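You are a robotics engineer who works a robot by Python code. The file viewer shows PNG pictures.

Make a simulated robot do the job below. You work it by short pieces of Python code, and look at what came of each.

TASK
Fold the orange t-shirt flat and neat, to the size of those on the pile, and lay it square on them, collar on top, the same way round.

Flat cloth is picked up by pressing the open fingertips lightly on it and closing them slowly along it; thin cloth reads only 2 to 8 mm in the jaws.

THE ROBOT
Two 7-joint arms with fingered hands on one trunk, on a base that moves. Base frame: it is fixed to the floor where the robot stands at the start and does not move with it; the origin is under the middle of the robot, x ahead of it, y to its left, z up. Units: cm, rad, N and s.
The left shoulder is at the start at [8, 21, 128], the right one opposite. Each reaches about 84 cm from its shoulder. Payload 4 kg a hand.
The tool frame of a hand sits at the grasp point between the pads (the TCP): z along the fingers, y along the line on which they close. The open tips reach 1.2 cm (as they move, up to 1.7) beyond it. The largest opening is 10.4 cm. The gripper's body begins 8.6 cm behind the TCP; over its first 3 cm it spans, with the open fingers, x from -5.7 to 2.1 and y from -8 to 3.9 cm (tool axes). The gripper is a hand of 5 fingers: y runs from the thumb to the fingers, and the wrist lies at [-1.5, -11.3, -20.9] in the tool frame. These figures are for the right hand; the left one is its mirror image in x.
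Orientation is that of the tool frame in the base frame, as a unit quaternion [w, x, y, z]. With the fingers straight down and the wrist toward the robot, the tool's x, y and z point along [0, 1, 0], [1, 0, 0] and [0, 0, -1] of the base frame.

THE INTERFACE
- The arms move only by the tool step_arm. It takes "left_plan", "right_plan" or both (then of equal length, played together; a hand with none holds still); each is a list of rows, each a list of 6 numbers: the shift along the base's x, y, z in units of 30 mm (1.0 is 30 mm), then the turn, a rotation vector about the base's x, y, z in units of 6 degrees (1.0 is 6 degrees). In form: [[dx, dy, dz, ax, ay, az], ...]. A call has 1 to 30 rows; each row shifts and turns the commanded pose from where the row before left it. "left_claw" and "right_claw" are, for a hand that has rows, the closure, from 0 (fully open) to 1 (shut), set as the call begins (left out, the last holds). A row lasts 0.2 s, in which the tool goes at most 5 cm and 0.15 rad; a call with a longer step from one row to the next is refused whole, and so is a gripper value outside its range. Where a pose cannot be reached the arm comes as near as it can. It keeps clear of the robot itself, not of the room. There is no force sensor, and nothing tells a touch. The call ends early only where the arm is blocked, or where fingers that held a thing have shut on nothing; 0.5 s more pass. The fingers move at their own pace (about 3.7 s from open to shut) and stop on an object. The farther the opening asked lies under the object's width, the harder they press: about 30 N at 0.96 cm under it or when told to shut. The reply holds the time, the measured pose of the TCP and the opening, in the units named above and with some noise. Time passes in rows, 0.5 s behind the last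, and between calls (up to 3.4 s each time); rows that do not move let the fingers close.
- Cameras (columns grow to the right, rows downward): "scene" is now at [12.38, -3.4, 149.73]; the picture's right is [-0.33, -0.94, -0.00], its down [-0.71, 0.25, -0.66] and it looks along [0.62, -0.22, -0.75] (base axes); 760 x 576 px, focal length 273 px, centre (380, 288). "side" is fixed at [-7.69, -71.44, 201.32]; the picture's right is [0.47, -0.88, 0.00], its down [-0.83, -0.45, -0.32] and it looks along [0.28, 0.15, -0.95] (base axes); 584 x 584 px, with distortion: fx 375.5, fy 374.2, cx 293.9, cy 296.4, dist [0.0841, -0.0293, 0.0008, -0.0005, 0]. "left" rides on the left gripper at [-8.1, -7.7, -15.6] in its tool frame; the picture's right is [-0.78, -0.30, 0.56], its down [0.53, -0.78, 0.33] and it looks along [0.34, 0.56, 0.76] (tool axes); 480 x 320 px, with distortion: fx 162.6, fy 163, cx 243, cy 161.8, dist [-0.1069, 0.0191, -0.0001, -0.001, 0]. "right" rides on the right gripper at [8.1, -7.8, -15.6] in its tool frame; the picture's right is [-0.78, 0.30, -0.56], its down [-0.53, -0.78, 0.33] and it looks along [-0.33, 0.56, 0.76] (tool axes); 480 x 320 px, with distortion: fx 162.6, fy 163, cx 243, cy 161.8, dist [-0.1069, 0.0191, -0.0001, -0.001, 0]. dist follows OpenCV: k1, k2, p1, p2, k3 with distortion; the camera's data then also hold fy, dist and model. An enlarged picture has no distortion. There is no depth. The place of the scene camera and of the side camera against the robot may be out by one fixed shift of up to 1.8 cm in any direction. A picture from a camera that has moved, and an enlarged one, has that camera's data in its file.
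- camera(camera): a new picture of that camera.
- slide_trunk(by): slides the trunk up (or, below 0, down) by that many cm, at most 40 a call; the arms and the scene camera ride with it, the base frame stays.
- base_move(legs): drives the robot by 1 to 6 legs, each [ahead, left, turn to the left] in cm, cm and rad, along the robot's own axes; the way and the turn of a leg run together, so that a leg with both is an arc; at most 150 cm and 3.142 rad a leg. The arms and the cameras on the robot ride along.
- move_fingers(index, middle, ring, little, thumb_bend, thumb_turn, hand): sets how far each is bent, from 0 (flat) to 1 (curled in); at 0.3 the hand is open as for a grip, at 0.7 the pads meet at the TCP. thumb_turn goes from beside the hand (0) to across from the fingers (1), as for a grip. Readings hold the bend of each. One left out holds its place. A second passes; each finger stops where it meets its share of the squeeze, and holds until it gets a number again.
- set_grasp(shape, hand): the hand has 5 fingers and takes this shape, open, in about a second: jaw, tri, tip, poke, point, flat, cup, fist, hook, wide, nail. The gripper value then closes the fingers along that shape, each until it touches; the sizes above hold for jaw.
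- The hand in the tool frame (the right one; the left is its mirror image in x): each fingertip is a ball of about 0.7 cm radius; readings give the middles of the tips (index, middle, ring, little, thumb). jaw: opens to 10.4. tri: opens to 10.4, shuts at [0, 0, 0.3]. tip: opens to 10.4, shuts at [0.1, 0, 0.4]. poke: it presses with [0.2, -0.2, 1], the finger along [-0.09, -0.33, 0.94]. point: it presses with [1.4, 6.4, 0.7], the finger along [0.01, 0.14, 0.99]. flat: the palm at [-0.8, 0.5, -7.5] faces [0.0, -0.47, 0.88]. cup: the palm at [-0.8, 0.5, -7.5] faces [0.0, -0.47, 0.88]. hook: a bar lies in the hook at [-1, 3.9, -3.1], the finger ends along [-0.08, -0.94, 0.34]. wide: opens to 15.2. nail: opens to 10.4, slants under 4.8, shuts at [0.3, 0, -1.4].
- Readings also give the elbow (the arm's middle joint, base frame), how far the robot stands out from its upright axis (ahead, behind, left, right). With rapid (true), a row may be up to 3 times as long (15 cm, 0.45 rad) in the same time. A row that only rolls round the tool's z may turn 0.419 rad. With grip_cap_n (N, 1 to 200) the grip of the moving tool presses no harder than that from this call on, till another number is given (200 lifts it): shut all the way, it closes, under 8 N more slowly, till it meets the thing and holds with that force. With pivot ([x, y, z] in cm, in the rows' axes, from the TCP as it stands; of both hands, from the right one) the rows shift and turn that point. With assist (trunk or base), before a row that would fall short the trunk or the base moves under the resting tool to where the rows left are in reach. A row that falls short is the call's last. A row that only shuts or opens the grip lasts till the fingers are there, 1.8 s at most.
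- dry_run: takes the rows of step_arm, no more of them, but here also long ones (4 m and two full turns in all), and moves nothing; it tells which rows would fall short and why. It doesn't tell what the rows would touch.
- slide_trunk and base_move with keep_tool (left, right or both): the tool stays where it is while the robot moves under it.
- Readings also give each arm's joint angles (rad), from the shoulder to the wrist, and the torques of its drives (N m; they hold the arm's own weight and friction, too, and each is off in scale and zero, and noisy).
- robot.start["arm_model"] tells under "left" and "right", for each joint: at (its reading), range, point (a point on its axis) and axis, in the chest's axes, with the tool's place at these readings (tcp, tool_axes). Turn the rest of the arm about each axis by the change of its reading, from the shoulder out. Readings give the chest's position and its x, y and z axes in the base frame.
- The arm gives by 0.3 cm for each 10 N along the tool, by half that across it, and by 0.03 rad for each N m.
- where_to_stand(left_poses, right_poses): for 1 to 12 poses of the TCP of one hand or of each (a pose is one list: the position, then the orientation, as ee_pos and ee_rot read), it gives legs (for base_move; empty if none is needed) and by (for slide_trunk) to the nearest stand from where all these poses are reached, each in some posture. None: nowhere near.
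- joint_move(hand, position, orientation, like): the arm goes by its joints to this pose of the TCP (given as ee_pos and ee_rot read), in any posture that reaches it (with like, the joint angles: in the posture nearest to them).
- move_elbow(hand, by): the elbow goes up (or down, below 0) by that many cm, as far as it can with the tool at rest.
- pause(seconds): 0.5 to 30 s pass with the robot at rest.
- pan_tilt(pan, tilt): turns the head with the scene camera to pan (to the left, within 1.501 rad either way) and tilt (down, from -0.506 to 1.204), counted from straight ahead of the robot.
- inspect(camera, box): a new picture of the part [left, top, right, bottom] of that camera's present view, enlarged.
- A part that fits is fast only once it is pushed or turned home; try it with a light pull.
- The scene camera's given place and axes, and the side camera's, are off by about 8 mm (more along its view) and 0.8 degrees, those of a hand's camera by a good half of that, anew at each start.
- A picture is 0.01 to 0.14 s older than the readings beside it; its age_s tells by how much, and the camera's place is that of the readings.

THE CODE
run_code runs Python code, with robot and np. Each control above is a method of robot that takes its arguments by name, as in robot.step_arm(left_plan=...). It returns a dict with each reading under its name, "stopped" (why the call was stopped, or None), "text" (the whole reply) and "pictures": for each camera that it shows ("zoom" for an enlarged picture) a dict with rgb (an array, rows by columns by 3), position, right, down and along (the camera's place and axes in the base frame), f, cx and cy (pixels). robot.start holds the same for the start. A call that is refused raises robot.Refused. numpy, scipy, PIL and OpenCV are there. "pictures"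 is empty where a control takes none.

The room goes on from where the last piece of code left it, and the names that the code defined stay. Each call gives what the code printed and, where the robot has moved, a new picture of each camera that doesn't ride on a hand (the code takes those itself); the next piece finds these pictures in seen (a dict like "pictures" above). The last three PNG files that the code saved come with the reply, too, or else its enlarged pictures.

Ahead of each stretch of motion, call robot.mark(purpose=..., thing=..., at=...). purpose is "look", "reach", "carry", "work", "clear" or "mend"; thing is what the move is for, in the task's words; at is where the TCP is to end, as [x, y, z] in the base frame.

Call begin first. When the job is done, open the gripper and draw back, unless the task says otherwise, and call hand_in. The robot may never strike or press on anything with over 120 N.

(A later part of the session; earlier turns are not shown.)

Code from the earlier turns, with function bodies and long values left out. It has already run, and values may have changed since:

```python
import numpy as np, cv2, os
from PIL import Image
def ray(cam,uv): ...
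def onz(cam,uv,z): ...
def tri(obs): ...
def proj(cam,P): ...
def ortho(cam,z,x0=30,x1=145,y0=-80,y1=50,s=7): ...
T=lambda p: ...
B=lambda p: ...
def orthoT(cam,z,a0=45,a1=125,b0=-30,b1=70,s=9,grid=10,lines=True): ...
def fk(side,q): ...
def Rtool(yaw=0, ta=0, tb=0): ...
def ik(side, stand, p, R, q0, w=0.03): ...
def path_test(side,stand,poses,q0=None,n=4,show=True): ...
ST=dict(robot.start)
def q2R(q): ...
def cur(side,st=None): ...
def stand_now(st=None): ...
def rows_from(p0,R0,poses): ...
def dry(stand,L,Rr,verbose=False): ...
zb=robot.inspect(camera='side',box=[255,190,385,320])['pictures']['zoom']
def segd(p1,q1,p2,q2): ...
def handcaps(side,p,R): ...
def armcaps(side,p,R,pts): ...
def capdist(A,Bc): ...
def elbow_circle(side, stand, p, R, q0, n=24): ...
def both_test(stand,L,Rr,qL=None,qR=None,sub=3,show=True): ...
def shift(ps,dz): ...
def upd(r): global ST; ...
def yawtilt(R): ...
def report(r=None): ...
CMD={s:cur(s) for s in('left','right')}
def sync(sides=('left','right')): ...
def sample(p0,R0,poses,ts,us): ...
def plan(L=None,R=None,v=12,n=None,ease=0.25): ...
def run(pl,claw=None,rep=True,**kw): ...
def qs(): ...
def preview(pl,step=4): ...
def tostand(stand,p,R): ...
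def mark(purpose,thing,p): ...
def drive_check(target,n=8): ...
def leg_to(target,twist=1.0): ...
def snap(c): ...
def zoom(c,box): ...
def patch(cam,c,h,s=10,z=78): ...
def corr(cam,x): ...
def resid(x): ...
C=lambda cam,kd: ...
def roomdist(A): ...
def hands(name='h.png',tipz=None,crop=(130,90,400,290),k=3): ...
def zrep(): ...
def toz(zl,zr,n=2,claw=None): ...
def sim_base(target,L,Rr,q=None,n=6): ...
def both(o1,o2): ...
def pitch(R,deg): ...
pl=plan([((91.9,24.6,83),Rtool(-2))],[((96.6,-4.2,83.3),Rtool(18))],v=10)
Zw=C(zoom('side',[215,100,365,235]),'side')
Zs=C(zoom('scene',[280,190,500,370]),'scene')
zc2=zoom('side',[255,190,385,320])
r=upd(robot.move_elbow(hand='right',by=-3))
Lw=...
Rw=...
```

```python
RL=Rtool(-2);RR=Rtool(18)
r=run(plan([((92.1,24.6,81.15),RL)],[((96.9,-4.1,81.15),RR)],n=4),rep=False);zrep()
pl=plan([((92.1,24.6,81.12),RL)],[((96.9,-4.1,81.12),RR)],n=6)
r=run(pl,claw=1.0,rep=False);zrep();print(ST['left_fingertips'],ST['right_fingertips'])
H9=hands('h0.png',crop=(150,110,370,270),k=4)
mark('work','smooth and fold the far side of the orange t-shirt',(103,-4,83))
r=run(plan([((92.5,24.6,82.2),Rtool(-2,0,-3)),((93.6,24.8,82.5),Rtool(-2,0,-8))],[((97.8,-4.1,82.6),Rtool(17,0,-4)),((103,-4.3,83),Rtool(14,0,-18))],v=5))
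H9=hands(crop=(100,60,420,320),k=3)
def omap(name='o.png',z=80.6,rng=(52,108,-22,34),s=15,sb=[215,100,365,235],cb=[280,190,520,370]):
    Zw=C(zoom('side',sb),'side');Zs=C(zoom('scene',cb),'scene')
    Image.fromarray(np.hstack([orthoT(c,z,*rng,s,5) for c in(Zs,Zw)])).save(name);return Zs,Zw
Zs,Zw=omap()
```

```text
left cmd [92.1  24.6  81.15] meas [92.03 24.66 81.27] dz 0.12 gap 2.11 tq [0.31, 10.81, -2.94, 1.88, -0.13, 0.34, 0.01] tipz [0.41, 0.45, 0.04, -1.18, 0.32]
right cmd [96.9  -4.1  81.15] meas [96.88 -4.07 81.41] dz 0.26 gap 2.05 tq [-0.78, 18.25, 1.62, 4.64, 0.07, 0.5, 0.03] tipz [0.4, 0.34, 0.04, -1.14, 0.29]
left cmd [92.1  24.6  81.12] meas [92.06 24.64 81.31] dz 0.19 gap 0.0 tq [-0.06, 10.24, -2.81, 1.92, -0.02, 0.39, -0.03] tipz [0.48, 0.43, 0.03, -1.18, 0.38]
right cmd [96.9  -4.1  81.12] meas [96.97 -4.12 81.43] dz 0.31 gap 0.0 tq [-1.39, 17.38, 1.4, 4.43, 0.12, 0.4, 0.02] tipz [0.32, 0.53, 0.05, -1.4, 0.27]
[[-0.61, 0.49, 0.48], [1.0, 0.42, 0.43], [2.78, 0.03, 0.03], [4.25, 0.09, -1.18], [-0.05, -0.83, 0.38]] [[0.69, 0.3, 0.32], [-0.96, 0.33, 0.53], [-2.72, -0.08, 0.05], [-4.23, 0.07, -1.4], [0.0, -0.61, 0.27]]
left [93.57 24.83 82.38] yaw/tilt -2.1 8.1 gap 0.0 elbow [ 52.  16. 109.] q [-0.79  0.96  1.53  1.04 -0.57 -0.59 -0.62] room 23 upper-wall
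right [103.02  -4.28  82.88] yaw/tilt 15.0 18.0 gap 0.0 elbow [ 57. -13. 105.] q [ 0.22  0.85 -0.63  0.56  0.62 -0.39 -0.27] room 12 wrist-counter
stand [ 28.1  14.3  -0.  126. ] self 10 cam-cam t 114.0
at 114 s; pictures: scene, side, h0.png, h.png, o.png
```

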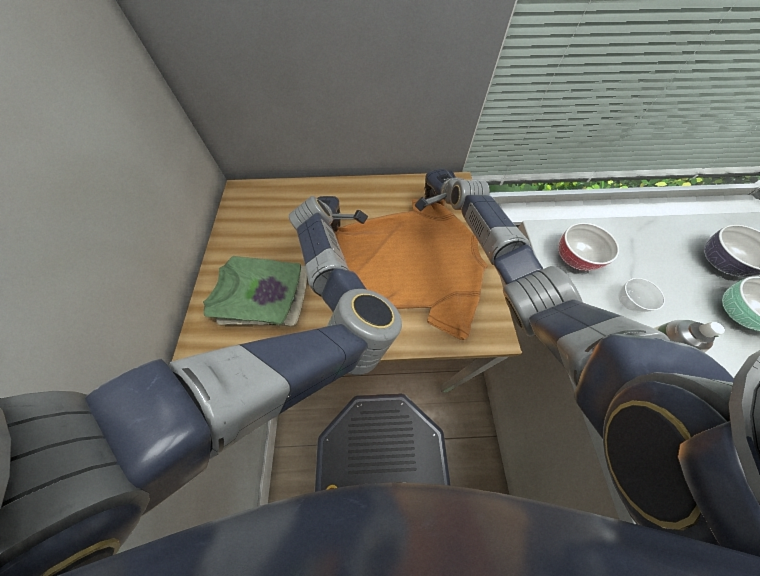

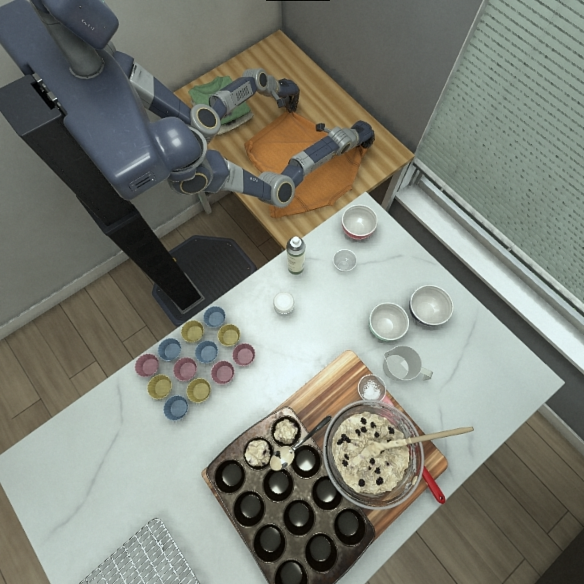

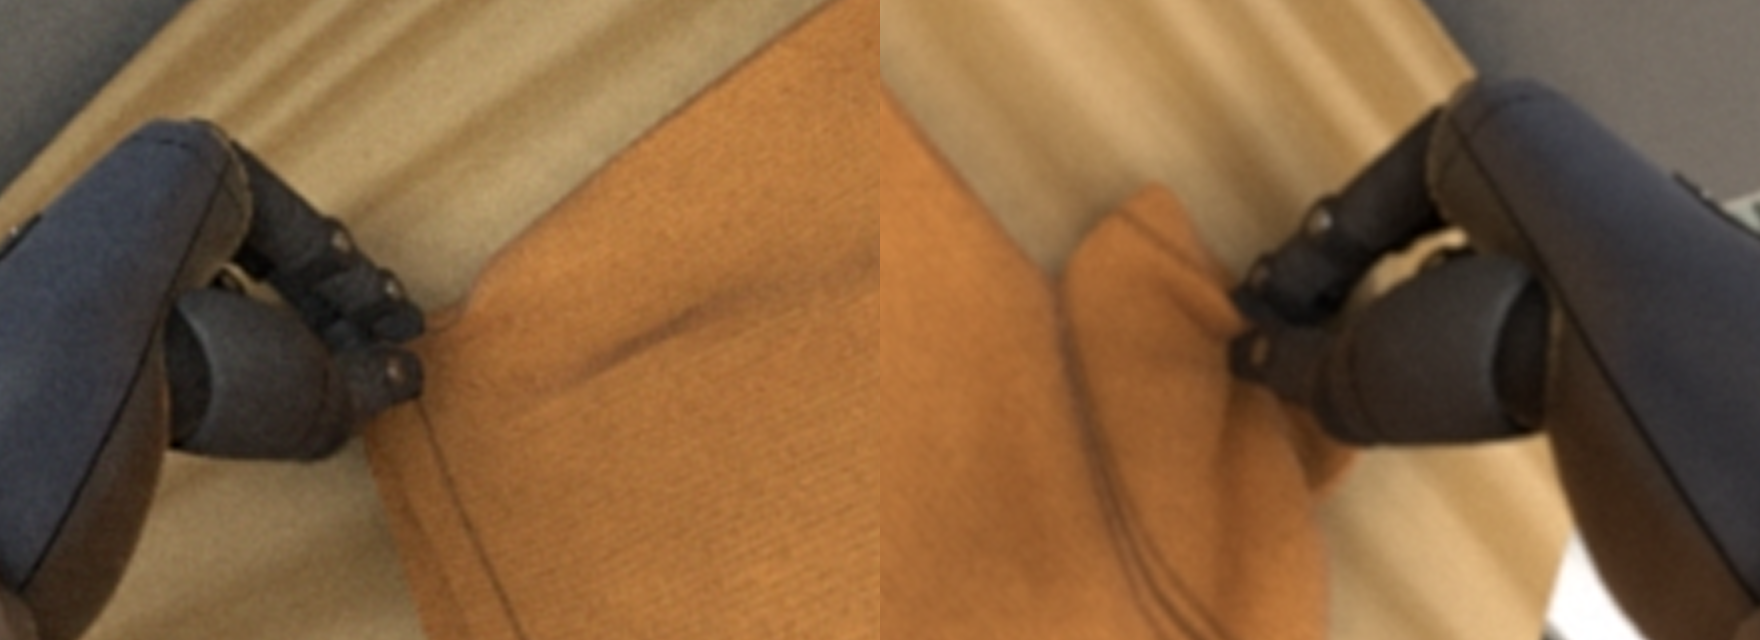

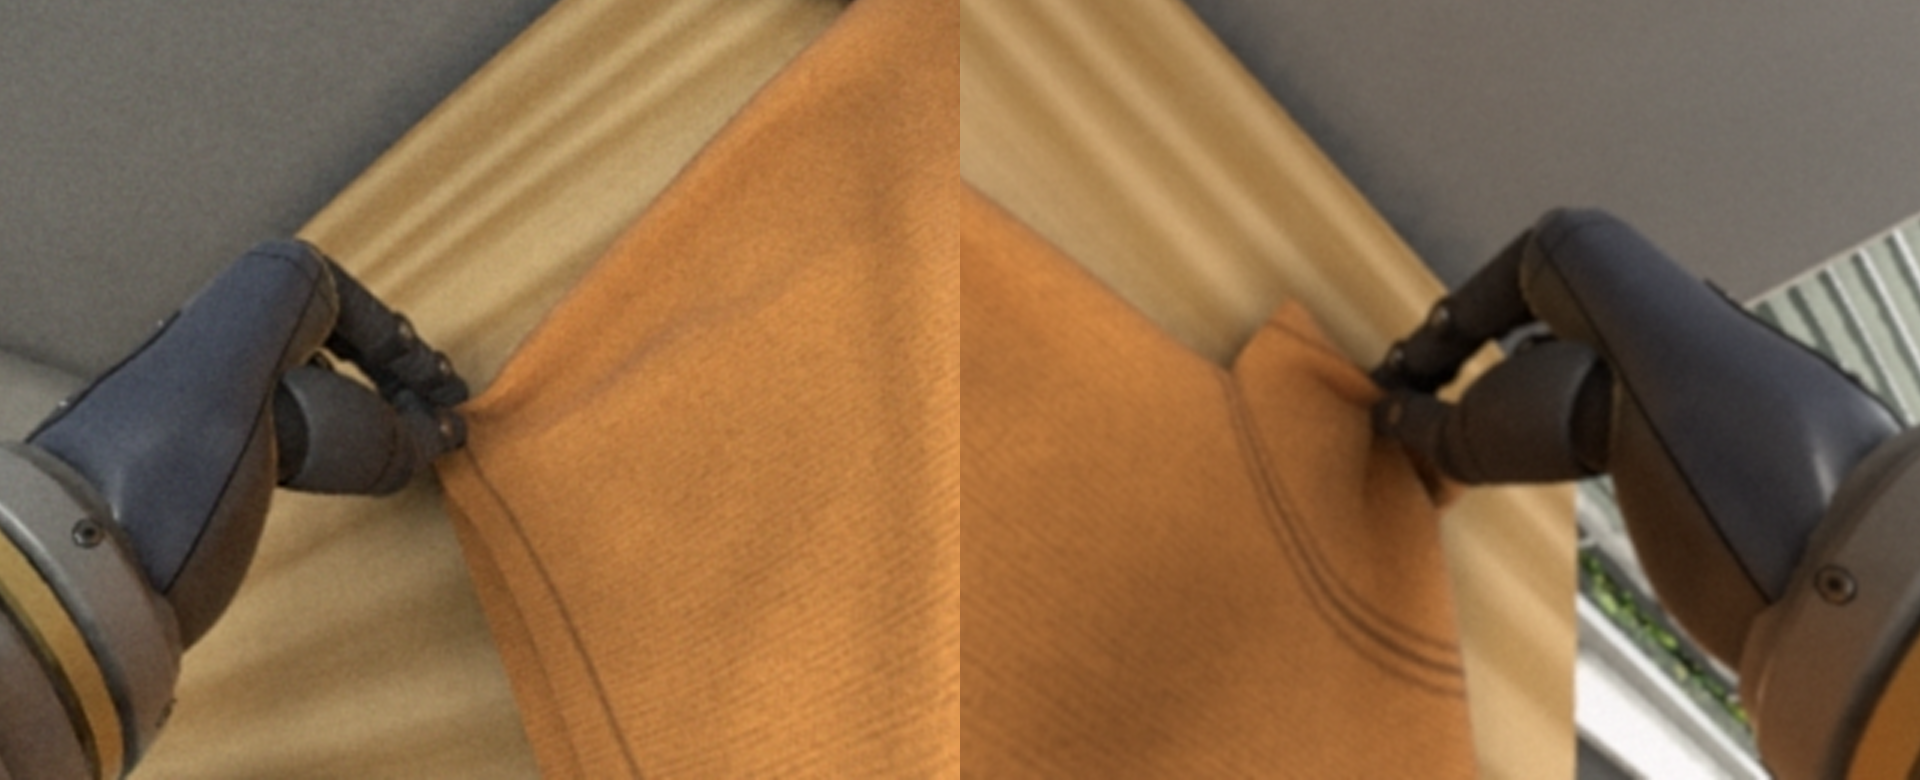

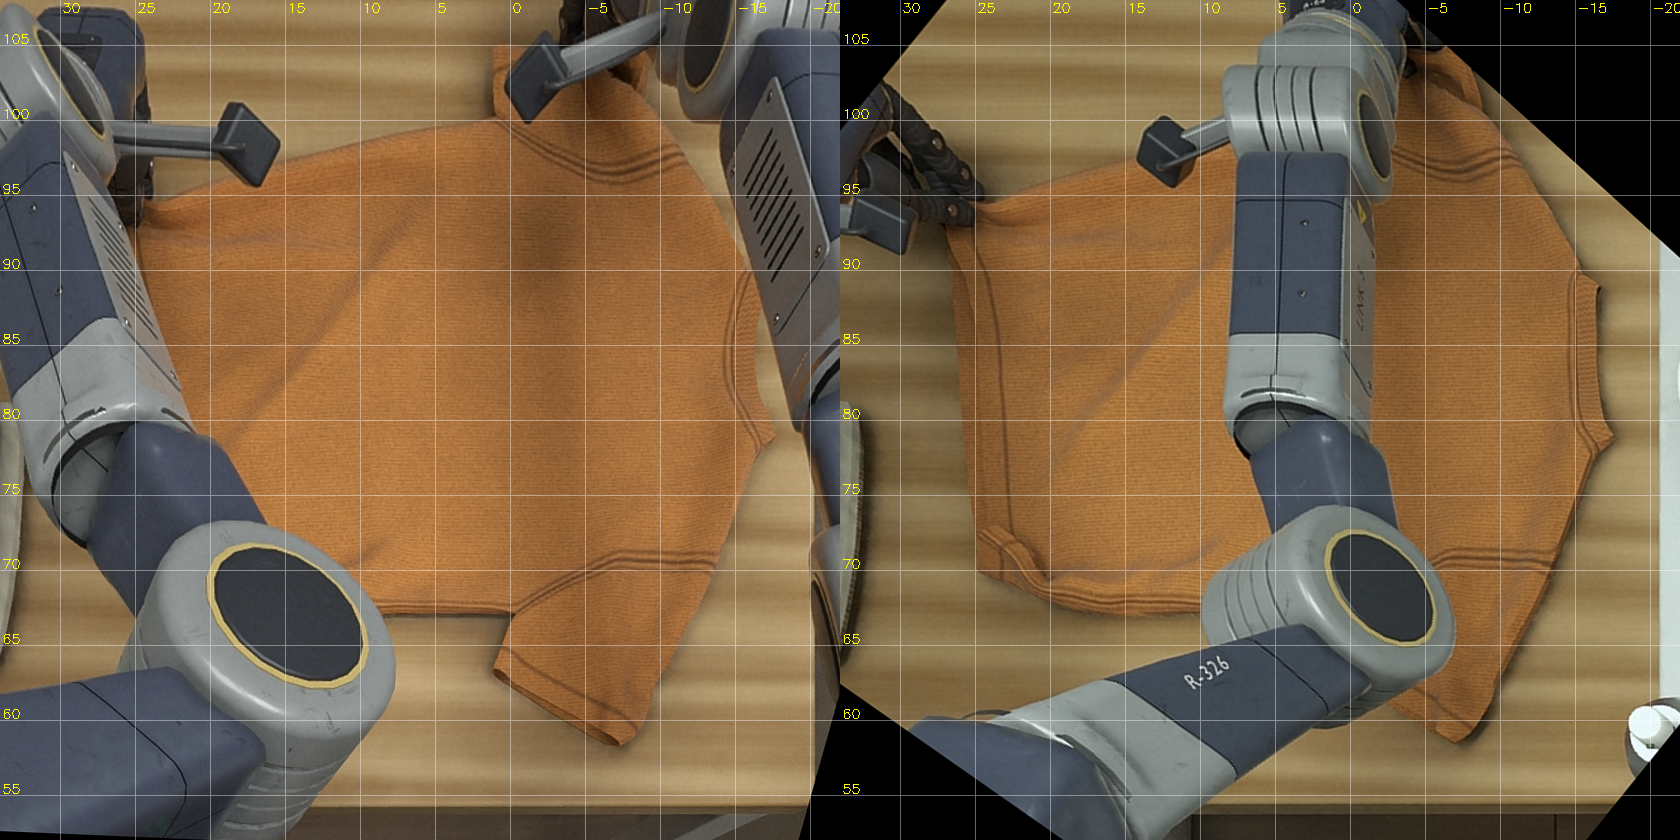

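```python
r=run(plan([((97.4,25.2,82.5),Rtool(-2,0,-14))],None,v=5))
Zs,Zw=omap(sb=[225,90,385,235])
H9=hands(crop=(100,60,420,320),k=3)
```

```text
left [97.38 25.22 82.37] yaw/tilt -2.1 14.1 gap 0.0 elbow [ 53.  18. 108.] q [-0.69  0.94  1.45  0.89 -0.46 -0.45 -0.68] room 23 upper-wall
right [103.01  -4.31  82.86] yaw/tilt 15.0 18.0 gap 0.0 elbow [ 57. -13. 105.] q [ 0.22  0.85 -0.63  0.56  0.62 -0.39 -0.27] room 12 wrist-counter
stand [ 28.1  14.3  -0.  126. ] self 10 cam-cam t 115.7
at 117 s; pictures: scene, side, o.png, h.png
```

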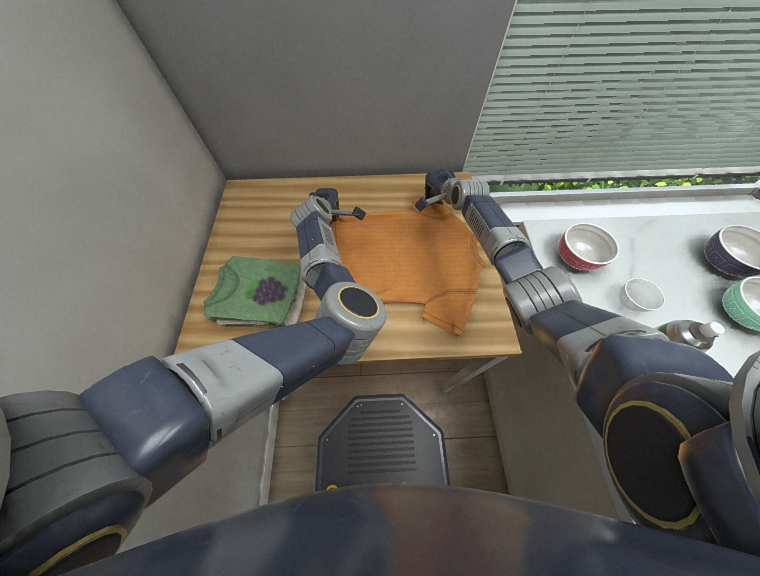

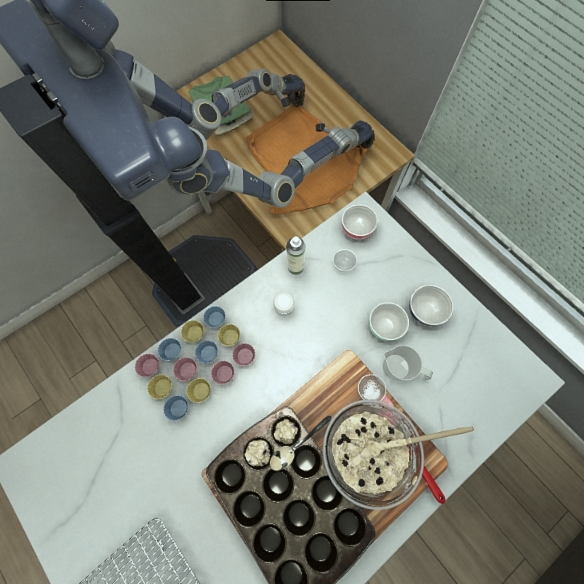

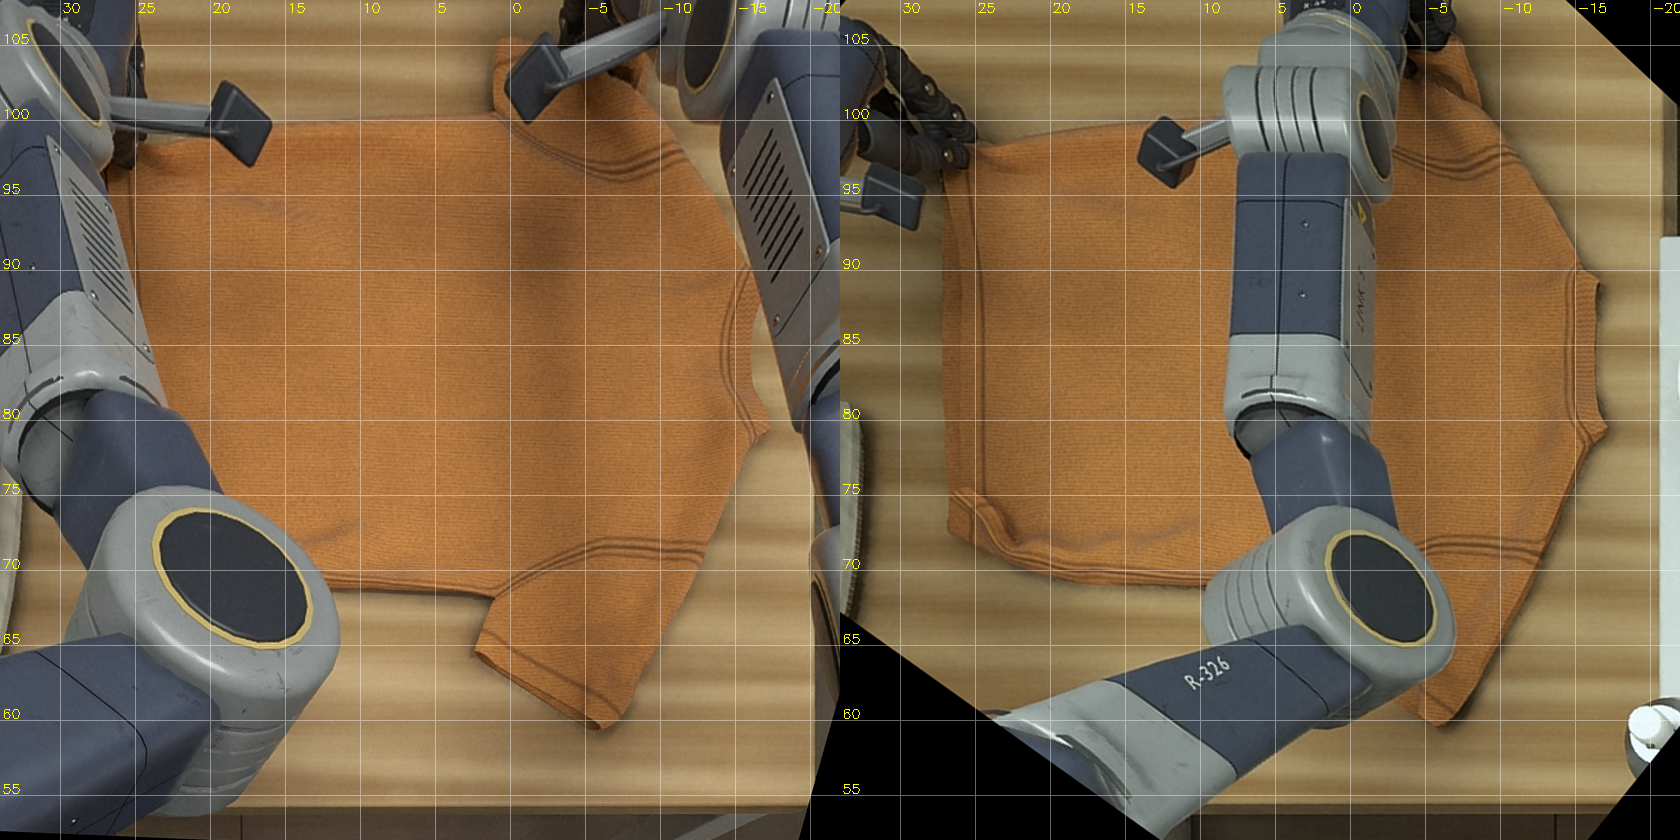

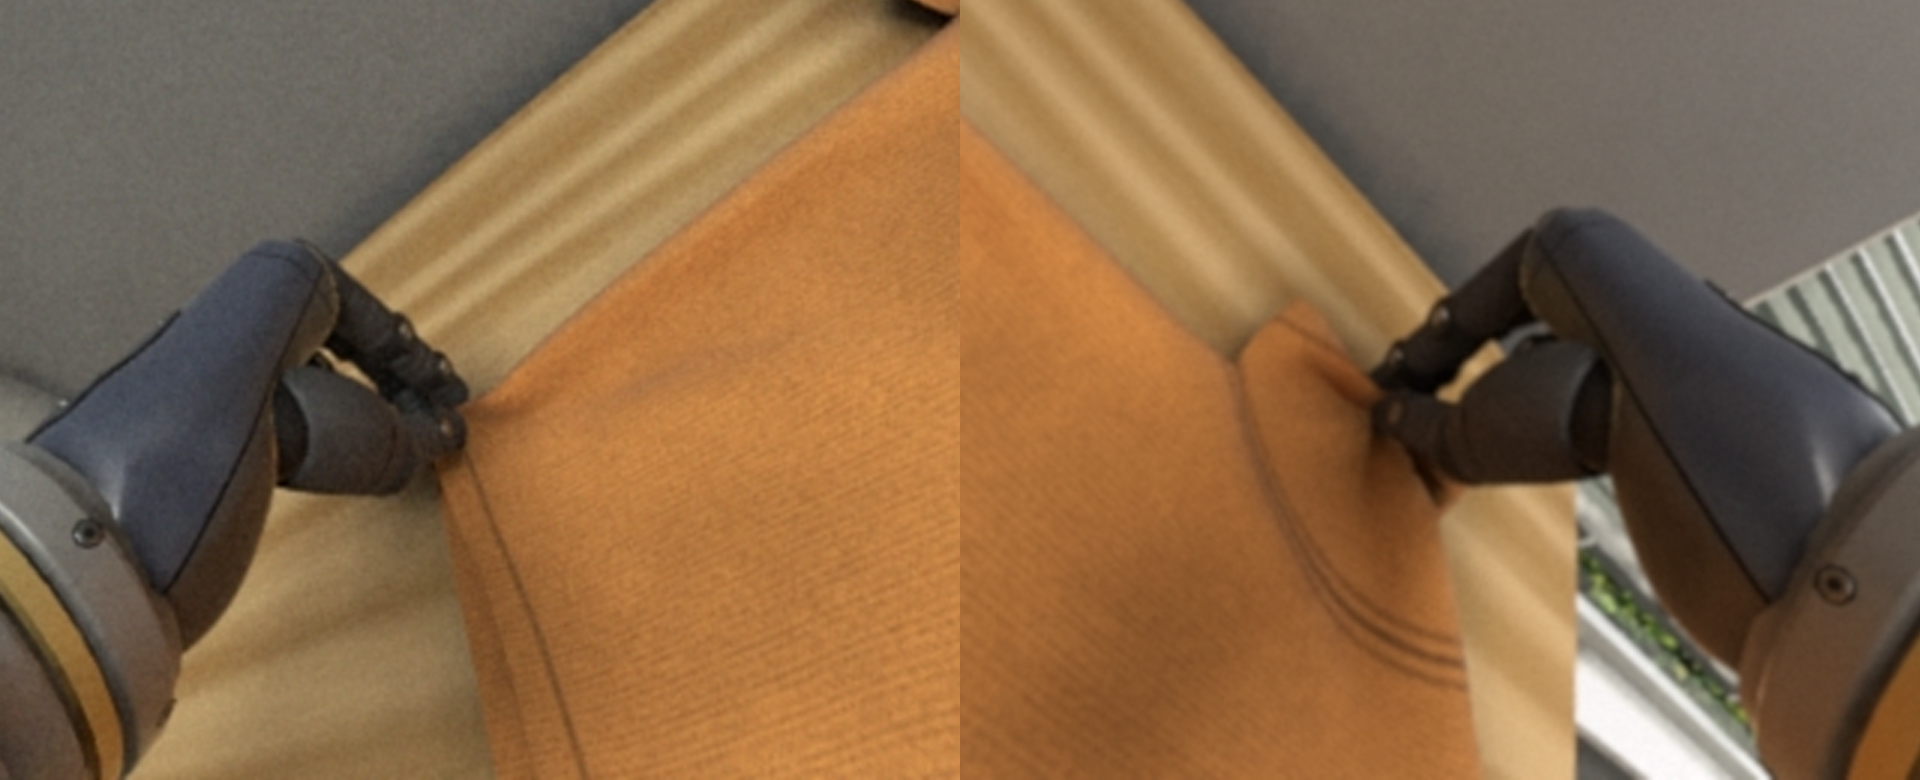

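```python
Lw=[((96.2,25.2,83.6),Rtool(-2,0,-18)),((93.5,25.2,84.7),Rtool(-2,0,-26)),((91,25.2,84),Rtool(-2,0,-34)),((89.4,25.2,82.7),Rtool(-2,0,-40))]
Rw=[((100.2,-4.3,86),Rtool(10,0,-21)),((94,-4.3,89.3),Rtool(4,0,-27)),((87.5,-4.3,87),Rtool(-2,0,-34)),((83.8,-4.3,83.2),Rtool(-6,0,-40))]
pl=plan(Lw,Rw,v=7)
mark('work','fold the far side of the orange t-shirt',Rw[-1][0])
r=run(pl)
Zs,Zw=omap(sb=[225,90,385,235],z=80.9)
H9=hands(crop=(100,60,420,320),k=3)
Image.fromarray(Zw['rgb']).save('z.png')
```

```text
left [89.33 25.25 82.58] yaw/tilt -2.5 39.8 gap 0.0 elbow [38. 28. 97.] q [-1.13  0.27  1.18  1.21  0.35  0.02 -0.63] room 23 upper-wall
right [83.72 -4.26 83.15] yaw/tilt -7.1 39.7 gap 0.0 elbow [32. -6. 96.] q [ 0.54 -0.09 -0.56  1.44 -1.35 -0.09  1.38] room 13 wrist-counter
stand [ 28.1  14.3  -0.  126. ] self 7 cam-cam t 122.0
at 122 s; pictures: scene, side, o.png, h.png, z.png
```

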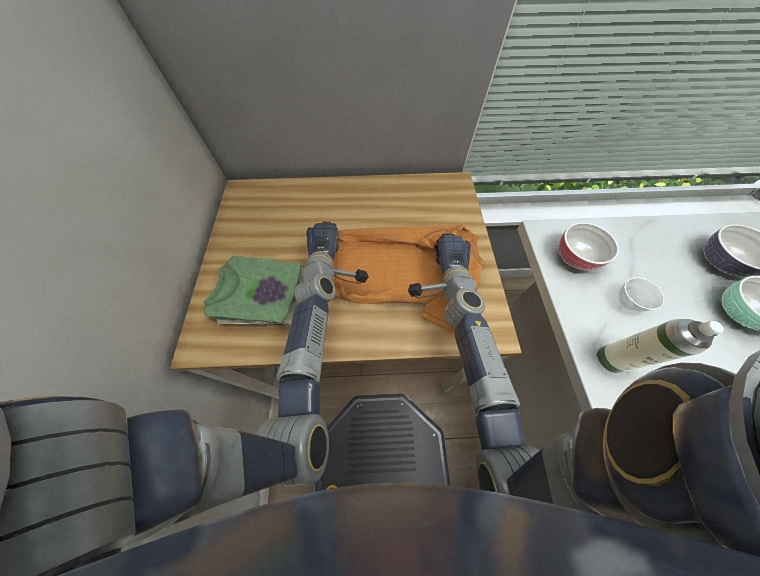

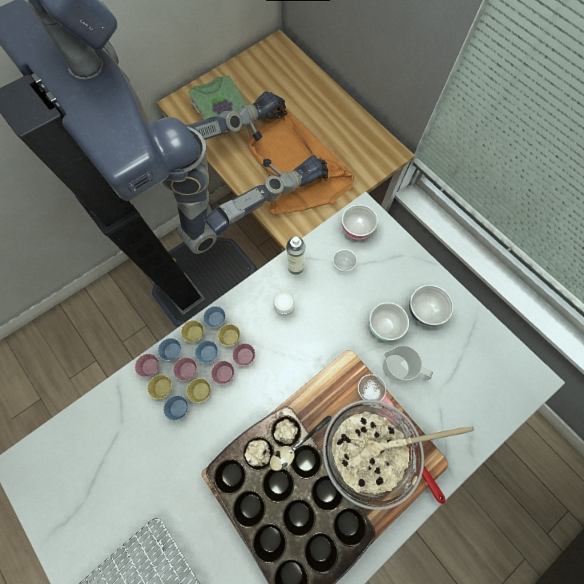

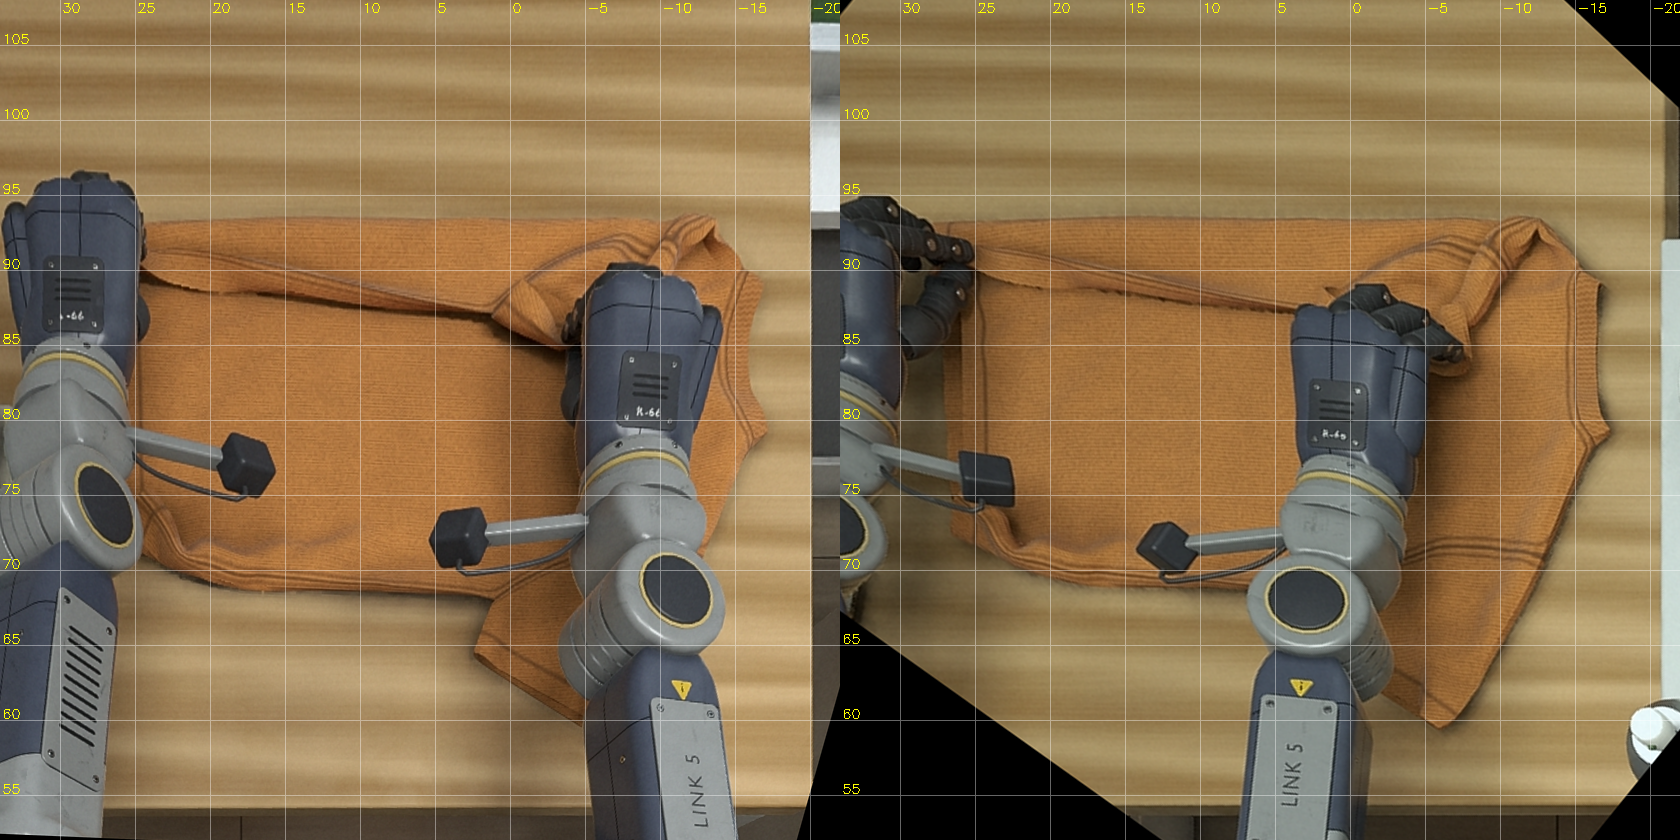

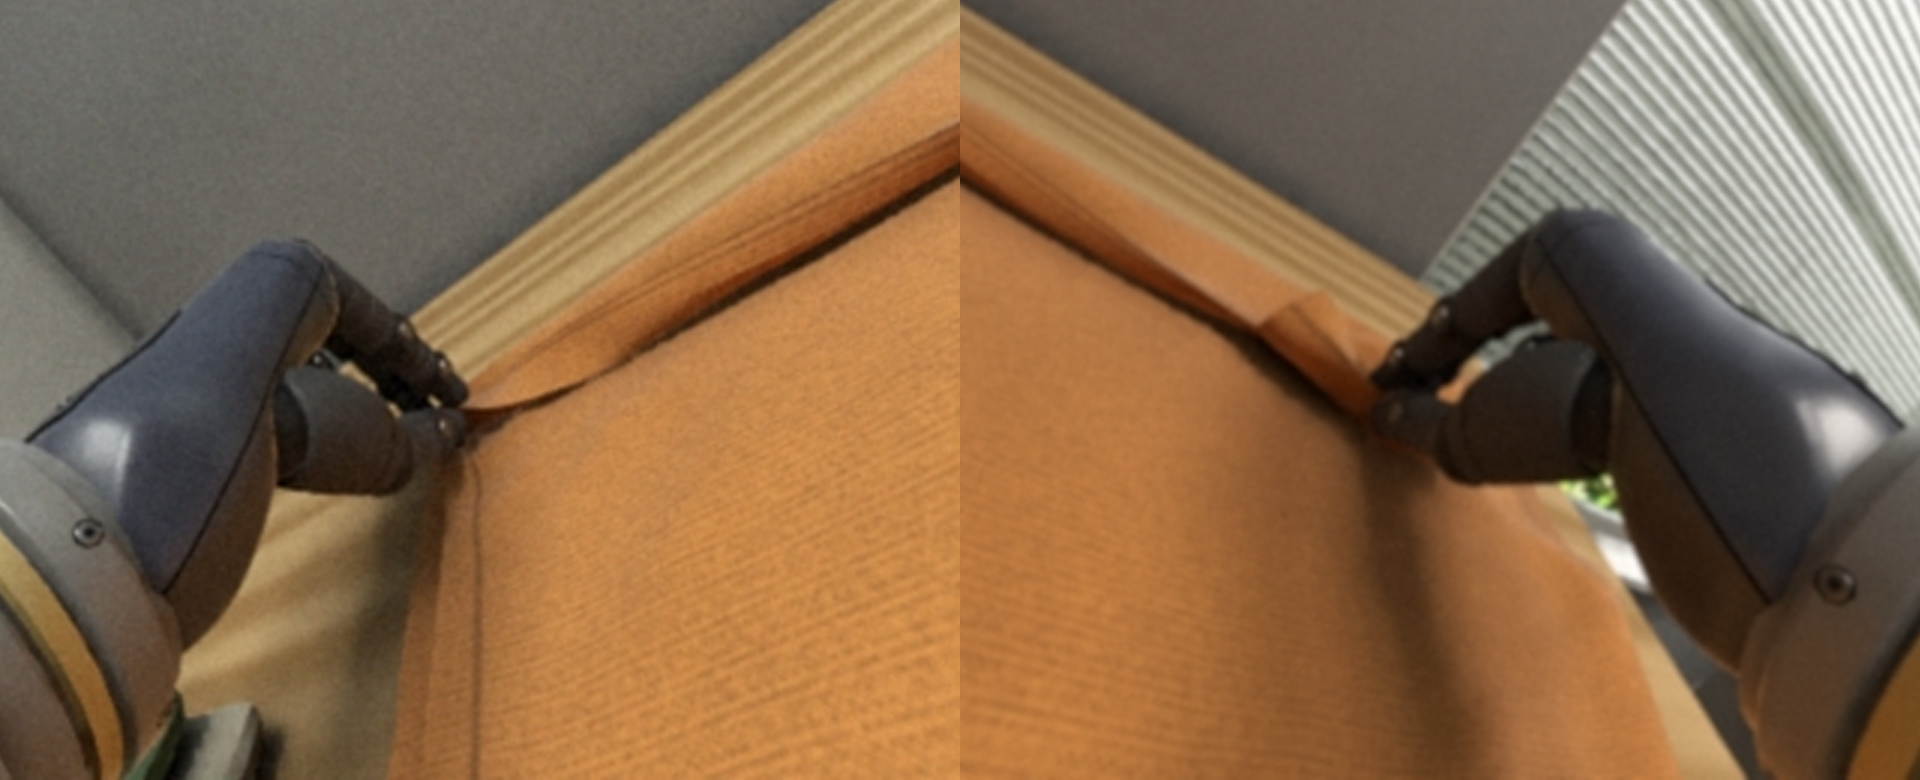

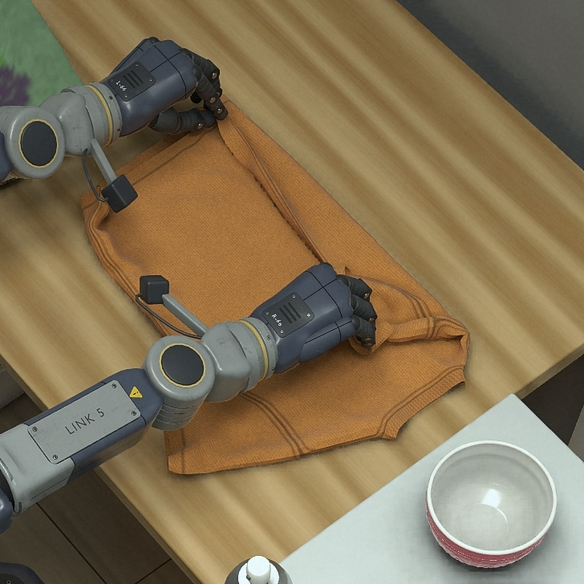

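```python
r=run(plan([((88.8,25.2,82.5),Rtool(-2,0,-42))],[((82.8,-4.3,82.6),Rtool(-6,0,-42))],n=3),rep=False)
mark('clear','far side of the orange t-shirt',(83,-4,86))
pl=plan([((88.3,25.2,82.9),Rtool(-2,0,-42)),((86.5,25,84),Rtool(-2,0,-30)),((88,24.5,86),Rtool(-2,0,-8))],[((82.3,-4.3,83),Rtool(-6,0,-42)),((80.5,-4.3,84.2),Rtool(-3,0,-30)),((83,-4,86.5),Rtool(3,0,-8))],v=9)
for s in pl: pl[s]=[CMD[s]]*3+pl[s]
r=run(pl,claw=0.78)
Zs,Zw=omap(sb=[225,90,385,235],z=80.9)
H9=hands(crop=(100,60,420,320),k=3)
Image.fromarray(zoom('side',[250,100,370,215])['rgb']).save('z.png')
```

```text
left [87.93 24.52 85.96] yaw/tilt -1.9 8.1 gap 2.48 elbow [ 44.  23. 100.] q [-0.86  0.53  0.96  1.38 -0.34 -0.91 -0.14] room 23 upper-wall
right [82.87 -3.98 86.44] yaw/tilt 3.3 7.8 gap 2.11 elbow [40. -3. 96.] q [-0.55  0.24  0.62  1.62 -0.03 -1.04 -0.17] room 15 palm-counter
stand [ 28.1  14.3  -0.  126.1] self 8 cam-cam t 129.9
at 130 s; pictures: scene, side, o.png, h.png, z.png
```

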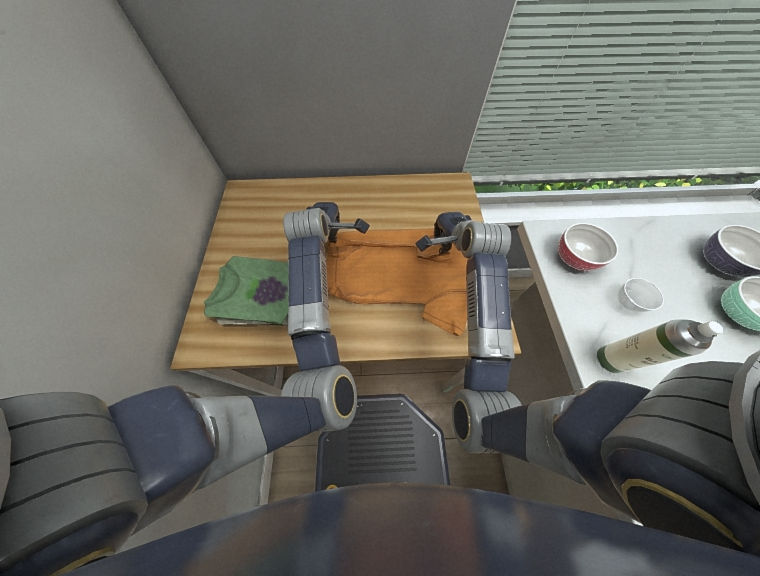

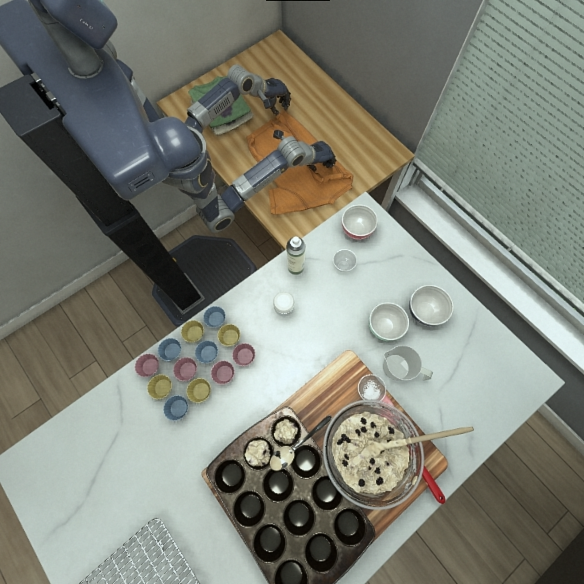

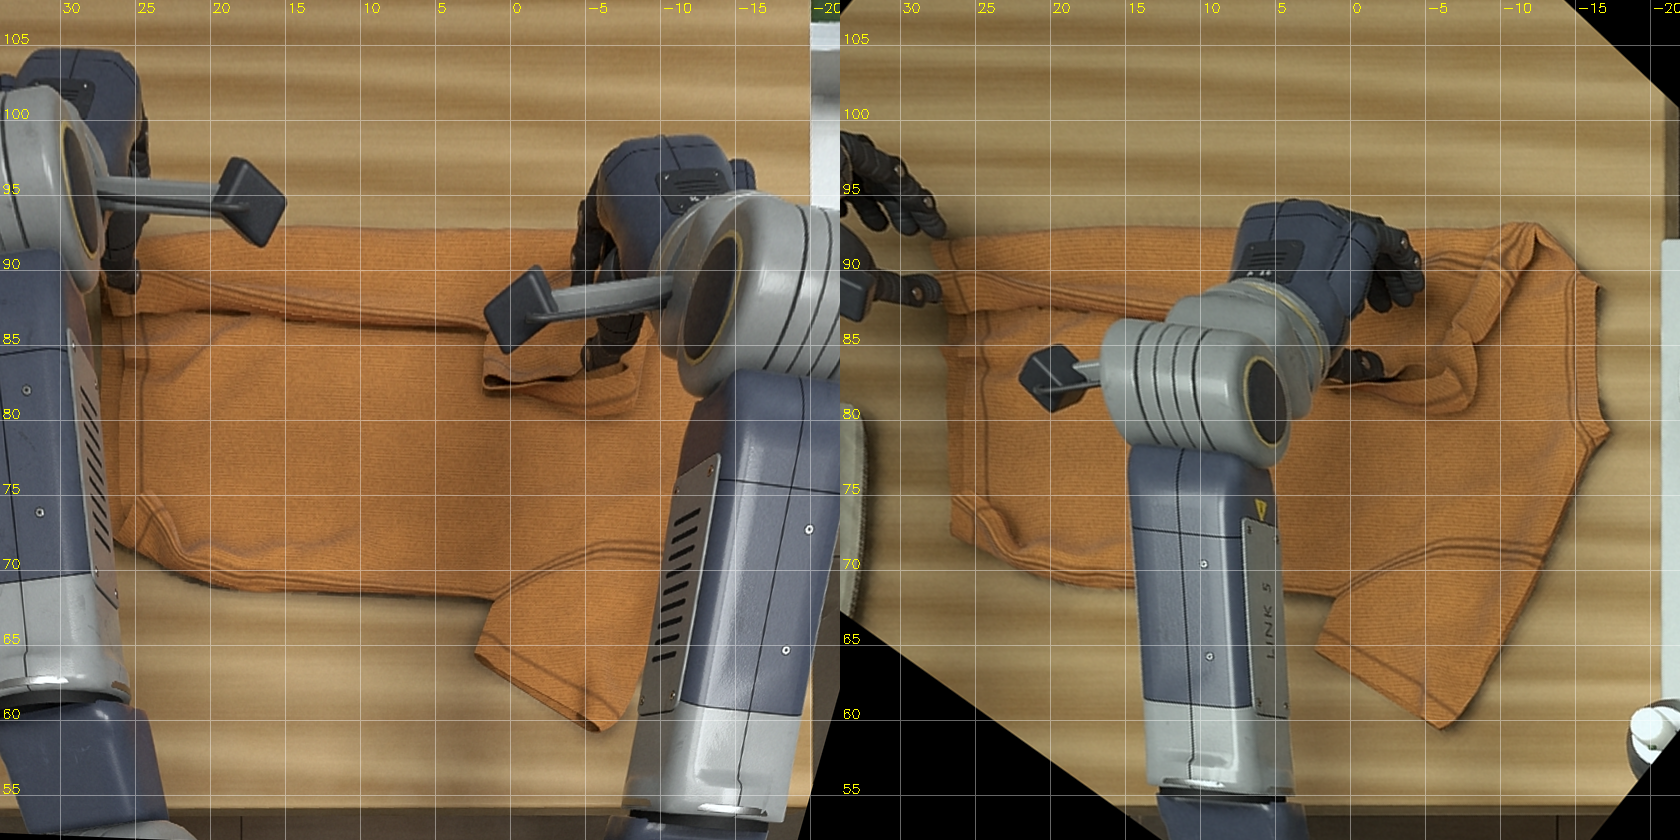

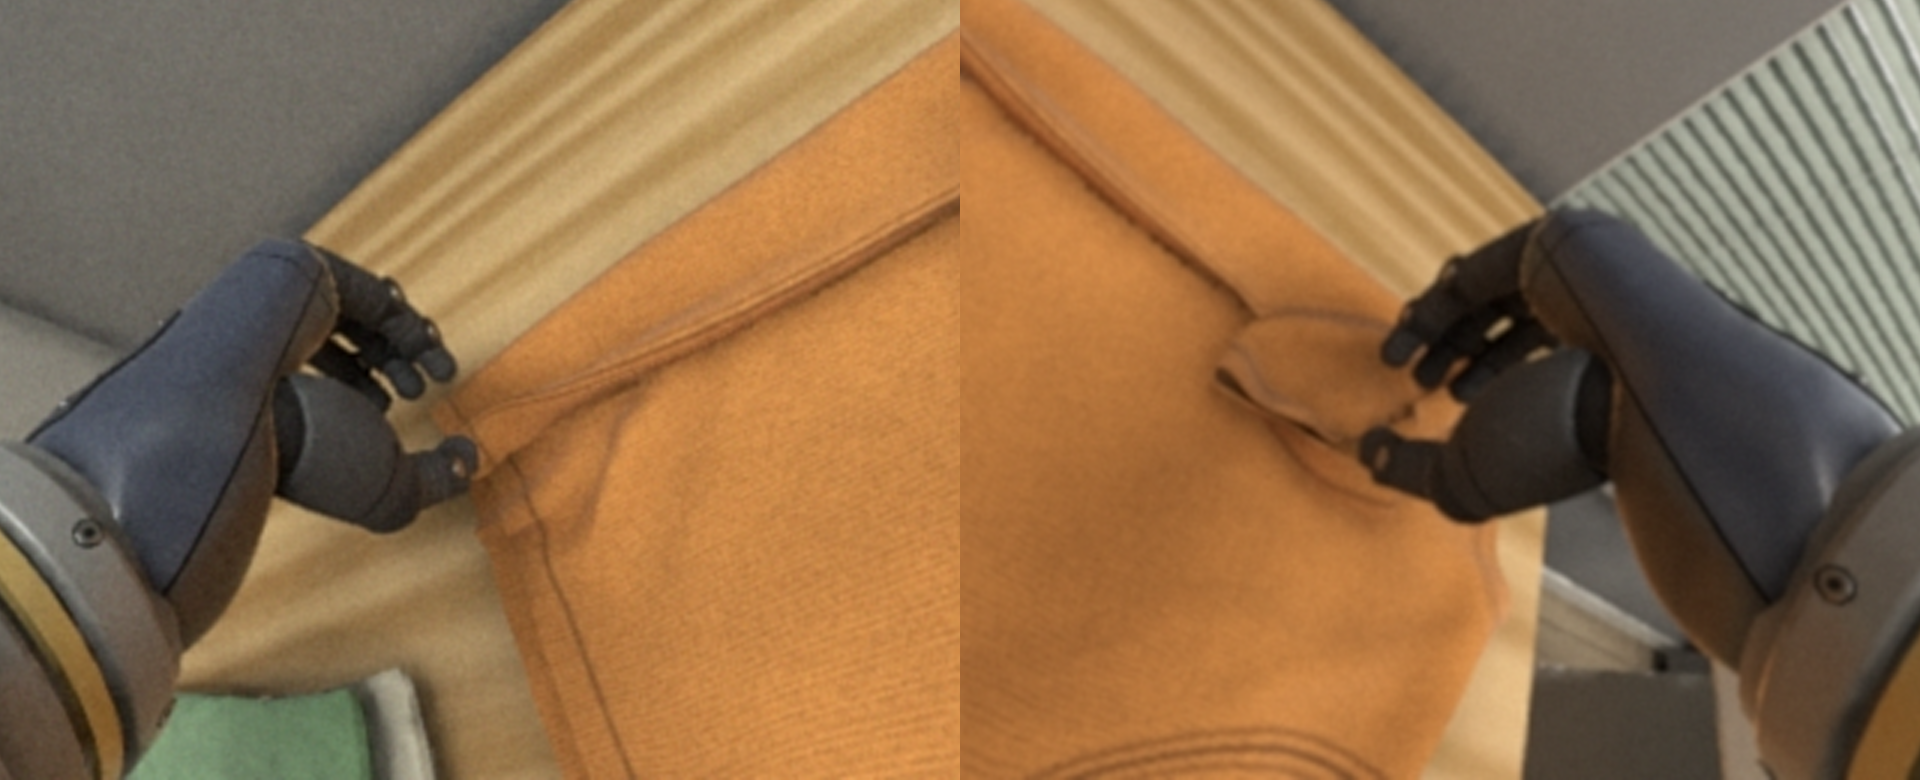

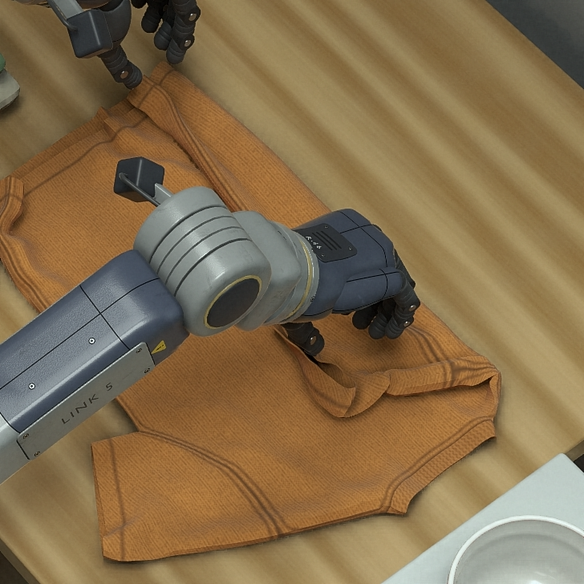

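```python
RL=pitch(Rtool(0),0.8);RR=pitch(Rtool(14),0.8)
pL=np.array([89.9,24.0,0]);pR=np.array([87.3,-5.3,0])
mark('work','smooth the far flap of the orange t-shirt',pR+[-4,-1,81.3])
r=run(plan([(pL+[0,0,83.5],RL),(pL+[0,0,81.25],RL)],[(pR+[0,0,83.7],RR),(pR+[0,0,81.3],RR)],v=7),claw=0.92,rep=False);zrep()
yl=Rtool(0)[:,1];yr=Rtool(14)[:,1]
r=run(plan([(pL-yl*4.6+[0,0,81.2],pitch(Rtool(0),0))],[(pR-yr*4.6+[0,0,81.22],pitch(Rtool(14),0))],n=17,ease=0.03),claw=0.0,rep=False);zrep()
Zs,Zw=omap(sb=[225,90,385,235],z=80.9)
H9=hands(crop=(100,60,420,320),k=3)
Image.fromarray(zoom('side',[250,100,370,215])['rgb']).save('z.png')
```

```text
left cmd [89.9  24.   81.25] meas [89.78 24.01 81.56] dz 0.31 gap 0.89 tq [-0.1, 8.92, -1.69, 2.9, -0.18, 0.23, 0.01] tipz [0.41, 0.39, 0.03, -1.21, 0.29]
right cmd [87.3 -5.3 81.3] meas [87.21 -5.27 81.6 ] dz 0.30 gap 0.73 tq [0.58, 12.32, -0.84, 4.87, -0.05, 0.31, -0.04] tipz [0.42, 0.37, 0.06, -1.21, 0.32]
left cmd [85.3 24.  81.2] meas [85.19 24.   81.16] dz -0.04 gap 9.83 tq [-0.47, 8.82, -2.02, 5.15, -0.03, 0.67, -0.01] tipz [0.33, 0.38, 0.03, -1.85, 0.08]
right cmd [82.84 -6.41 81.22] meas [82.88 -6.29 81.48] dz 0.26 gap 10.13 tq [0.28, 8.4, -0.33, 5.55, 0.03, -0.03, 0.02] tipz [0.3, 0.42, -0.02, -1.91, 0.21]
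at 136 s; pictures: scene, side, o.png, h.png, z.png
```

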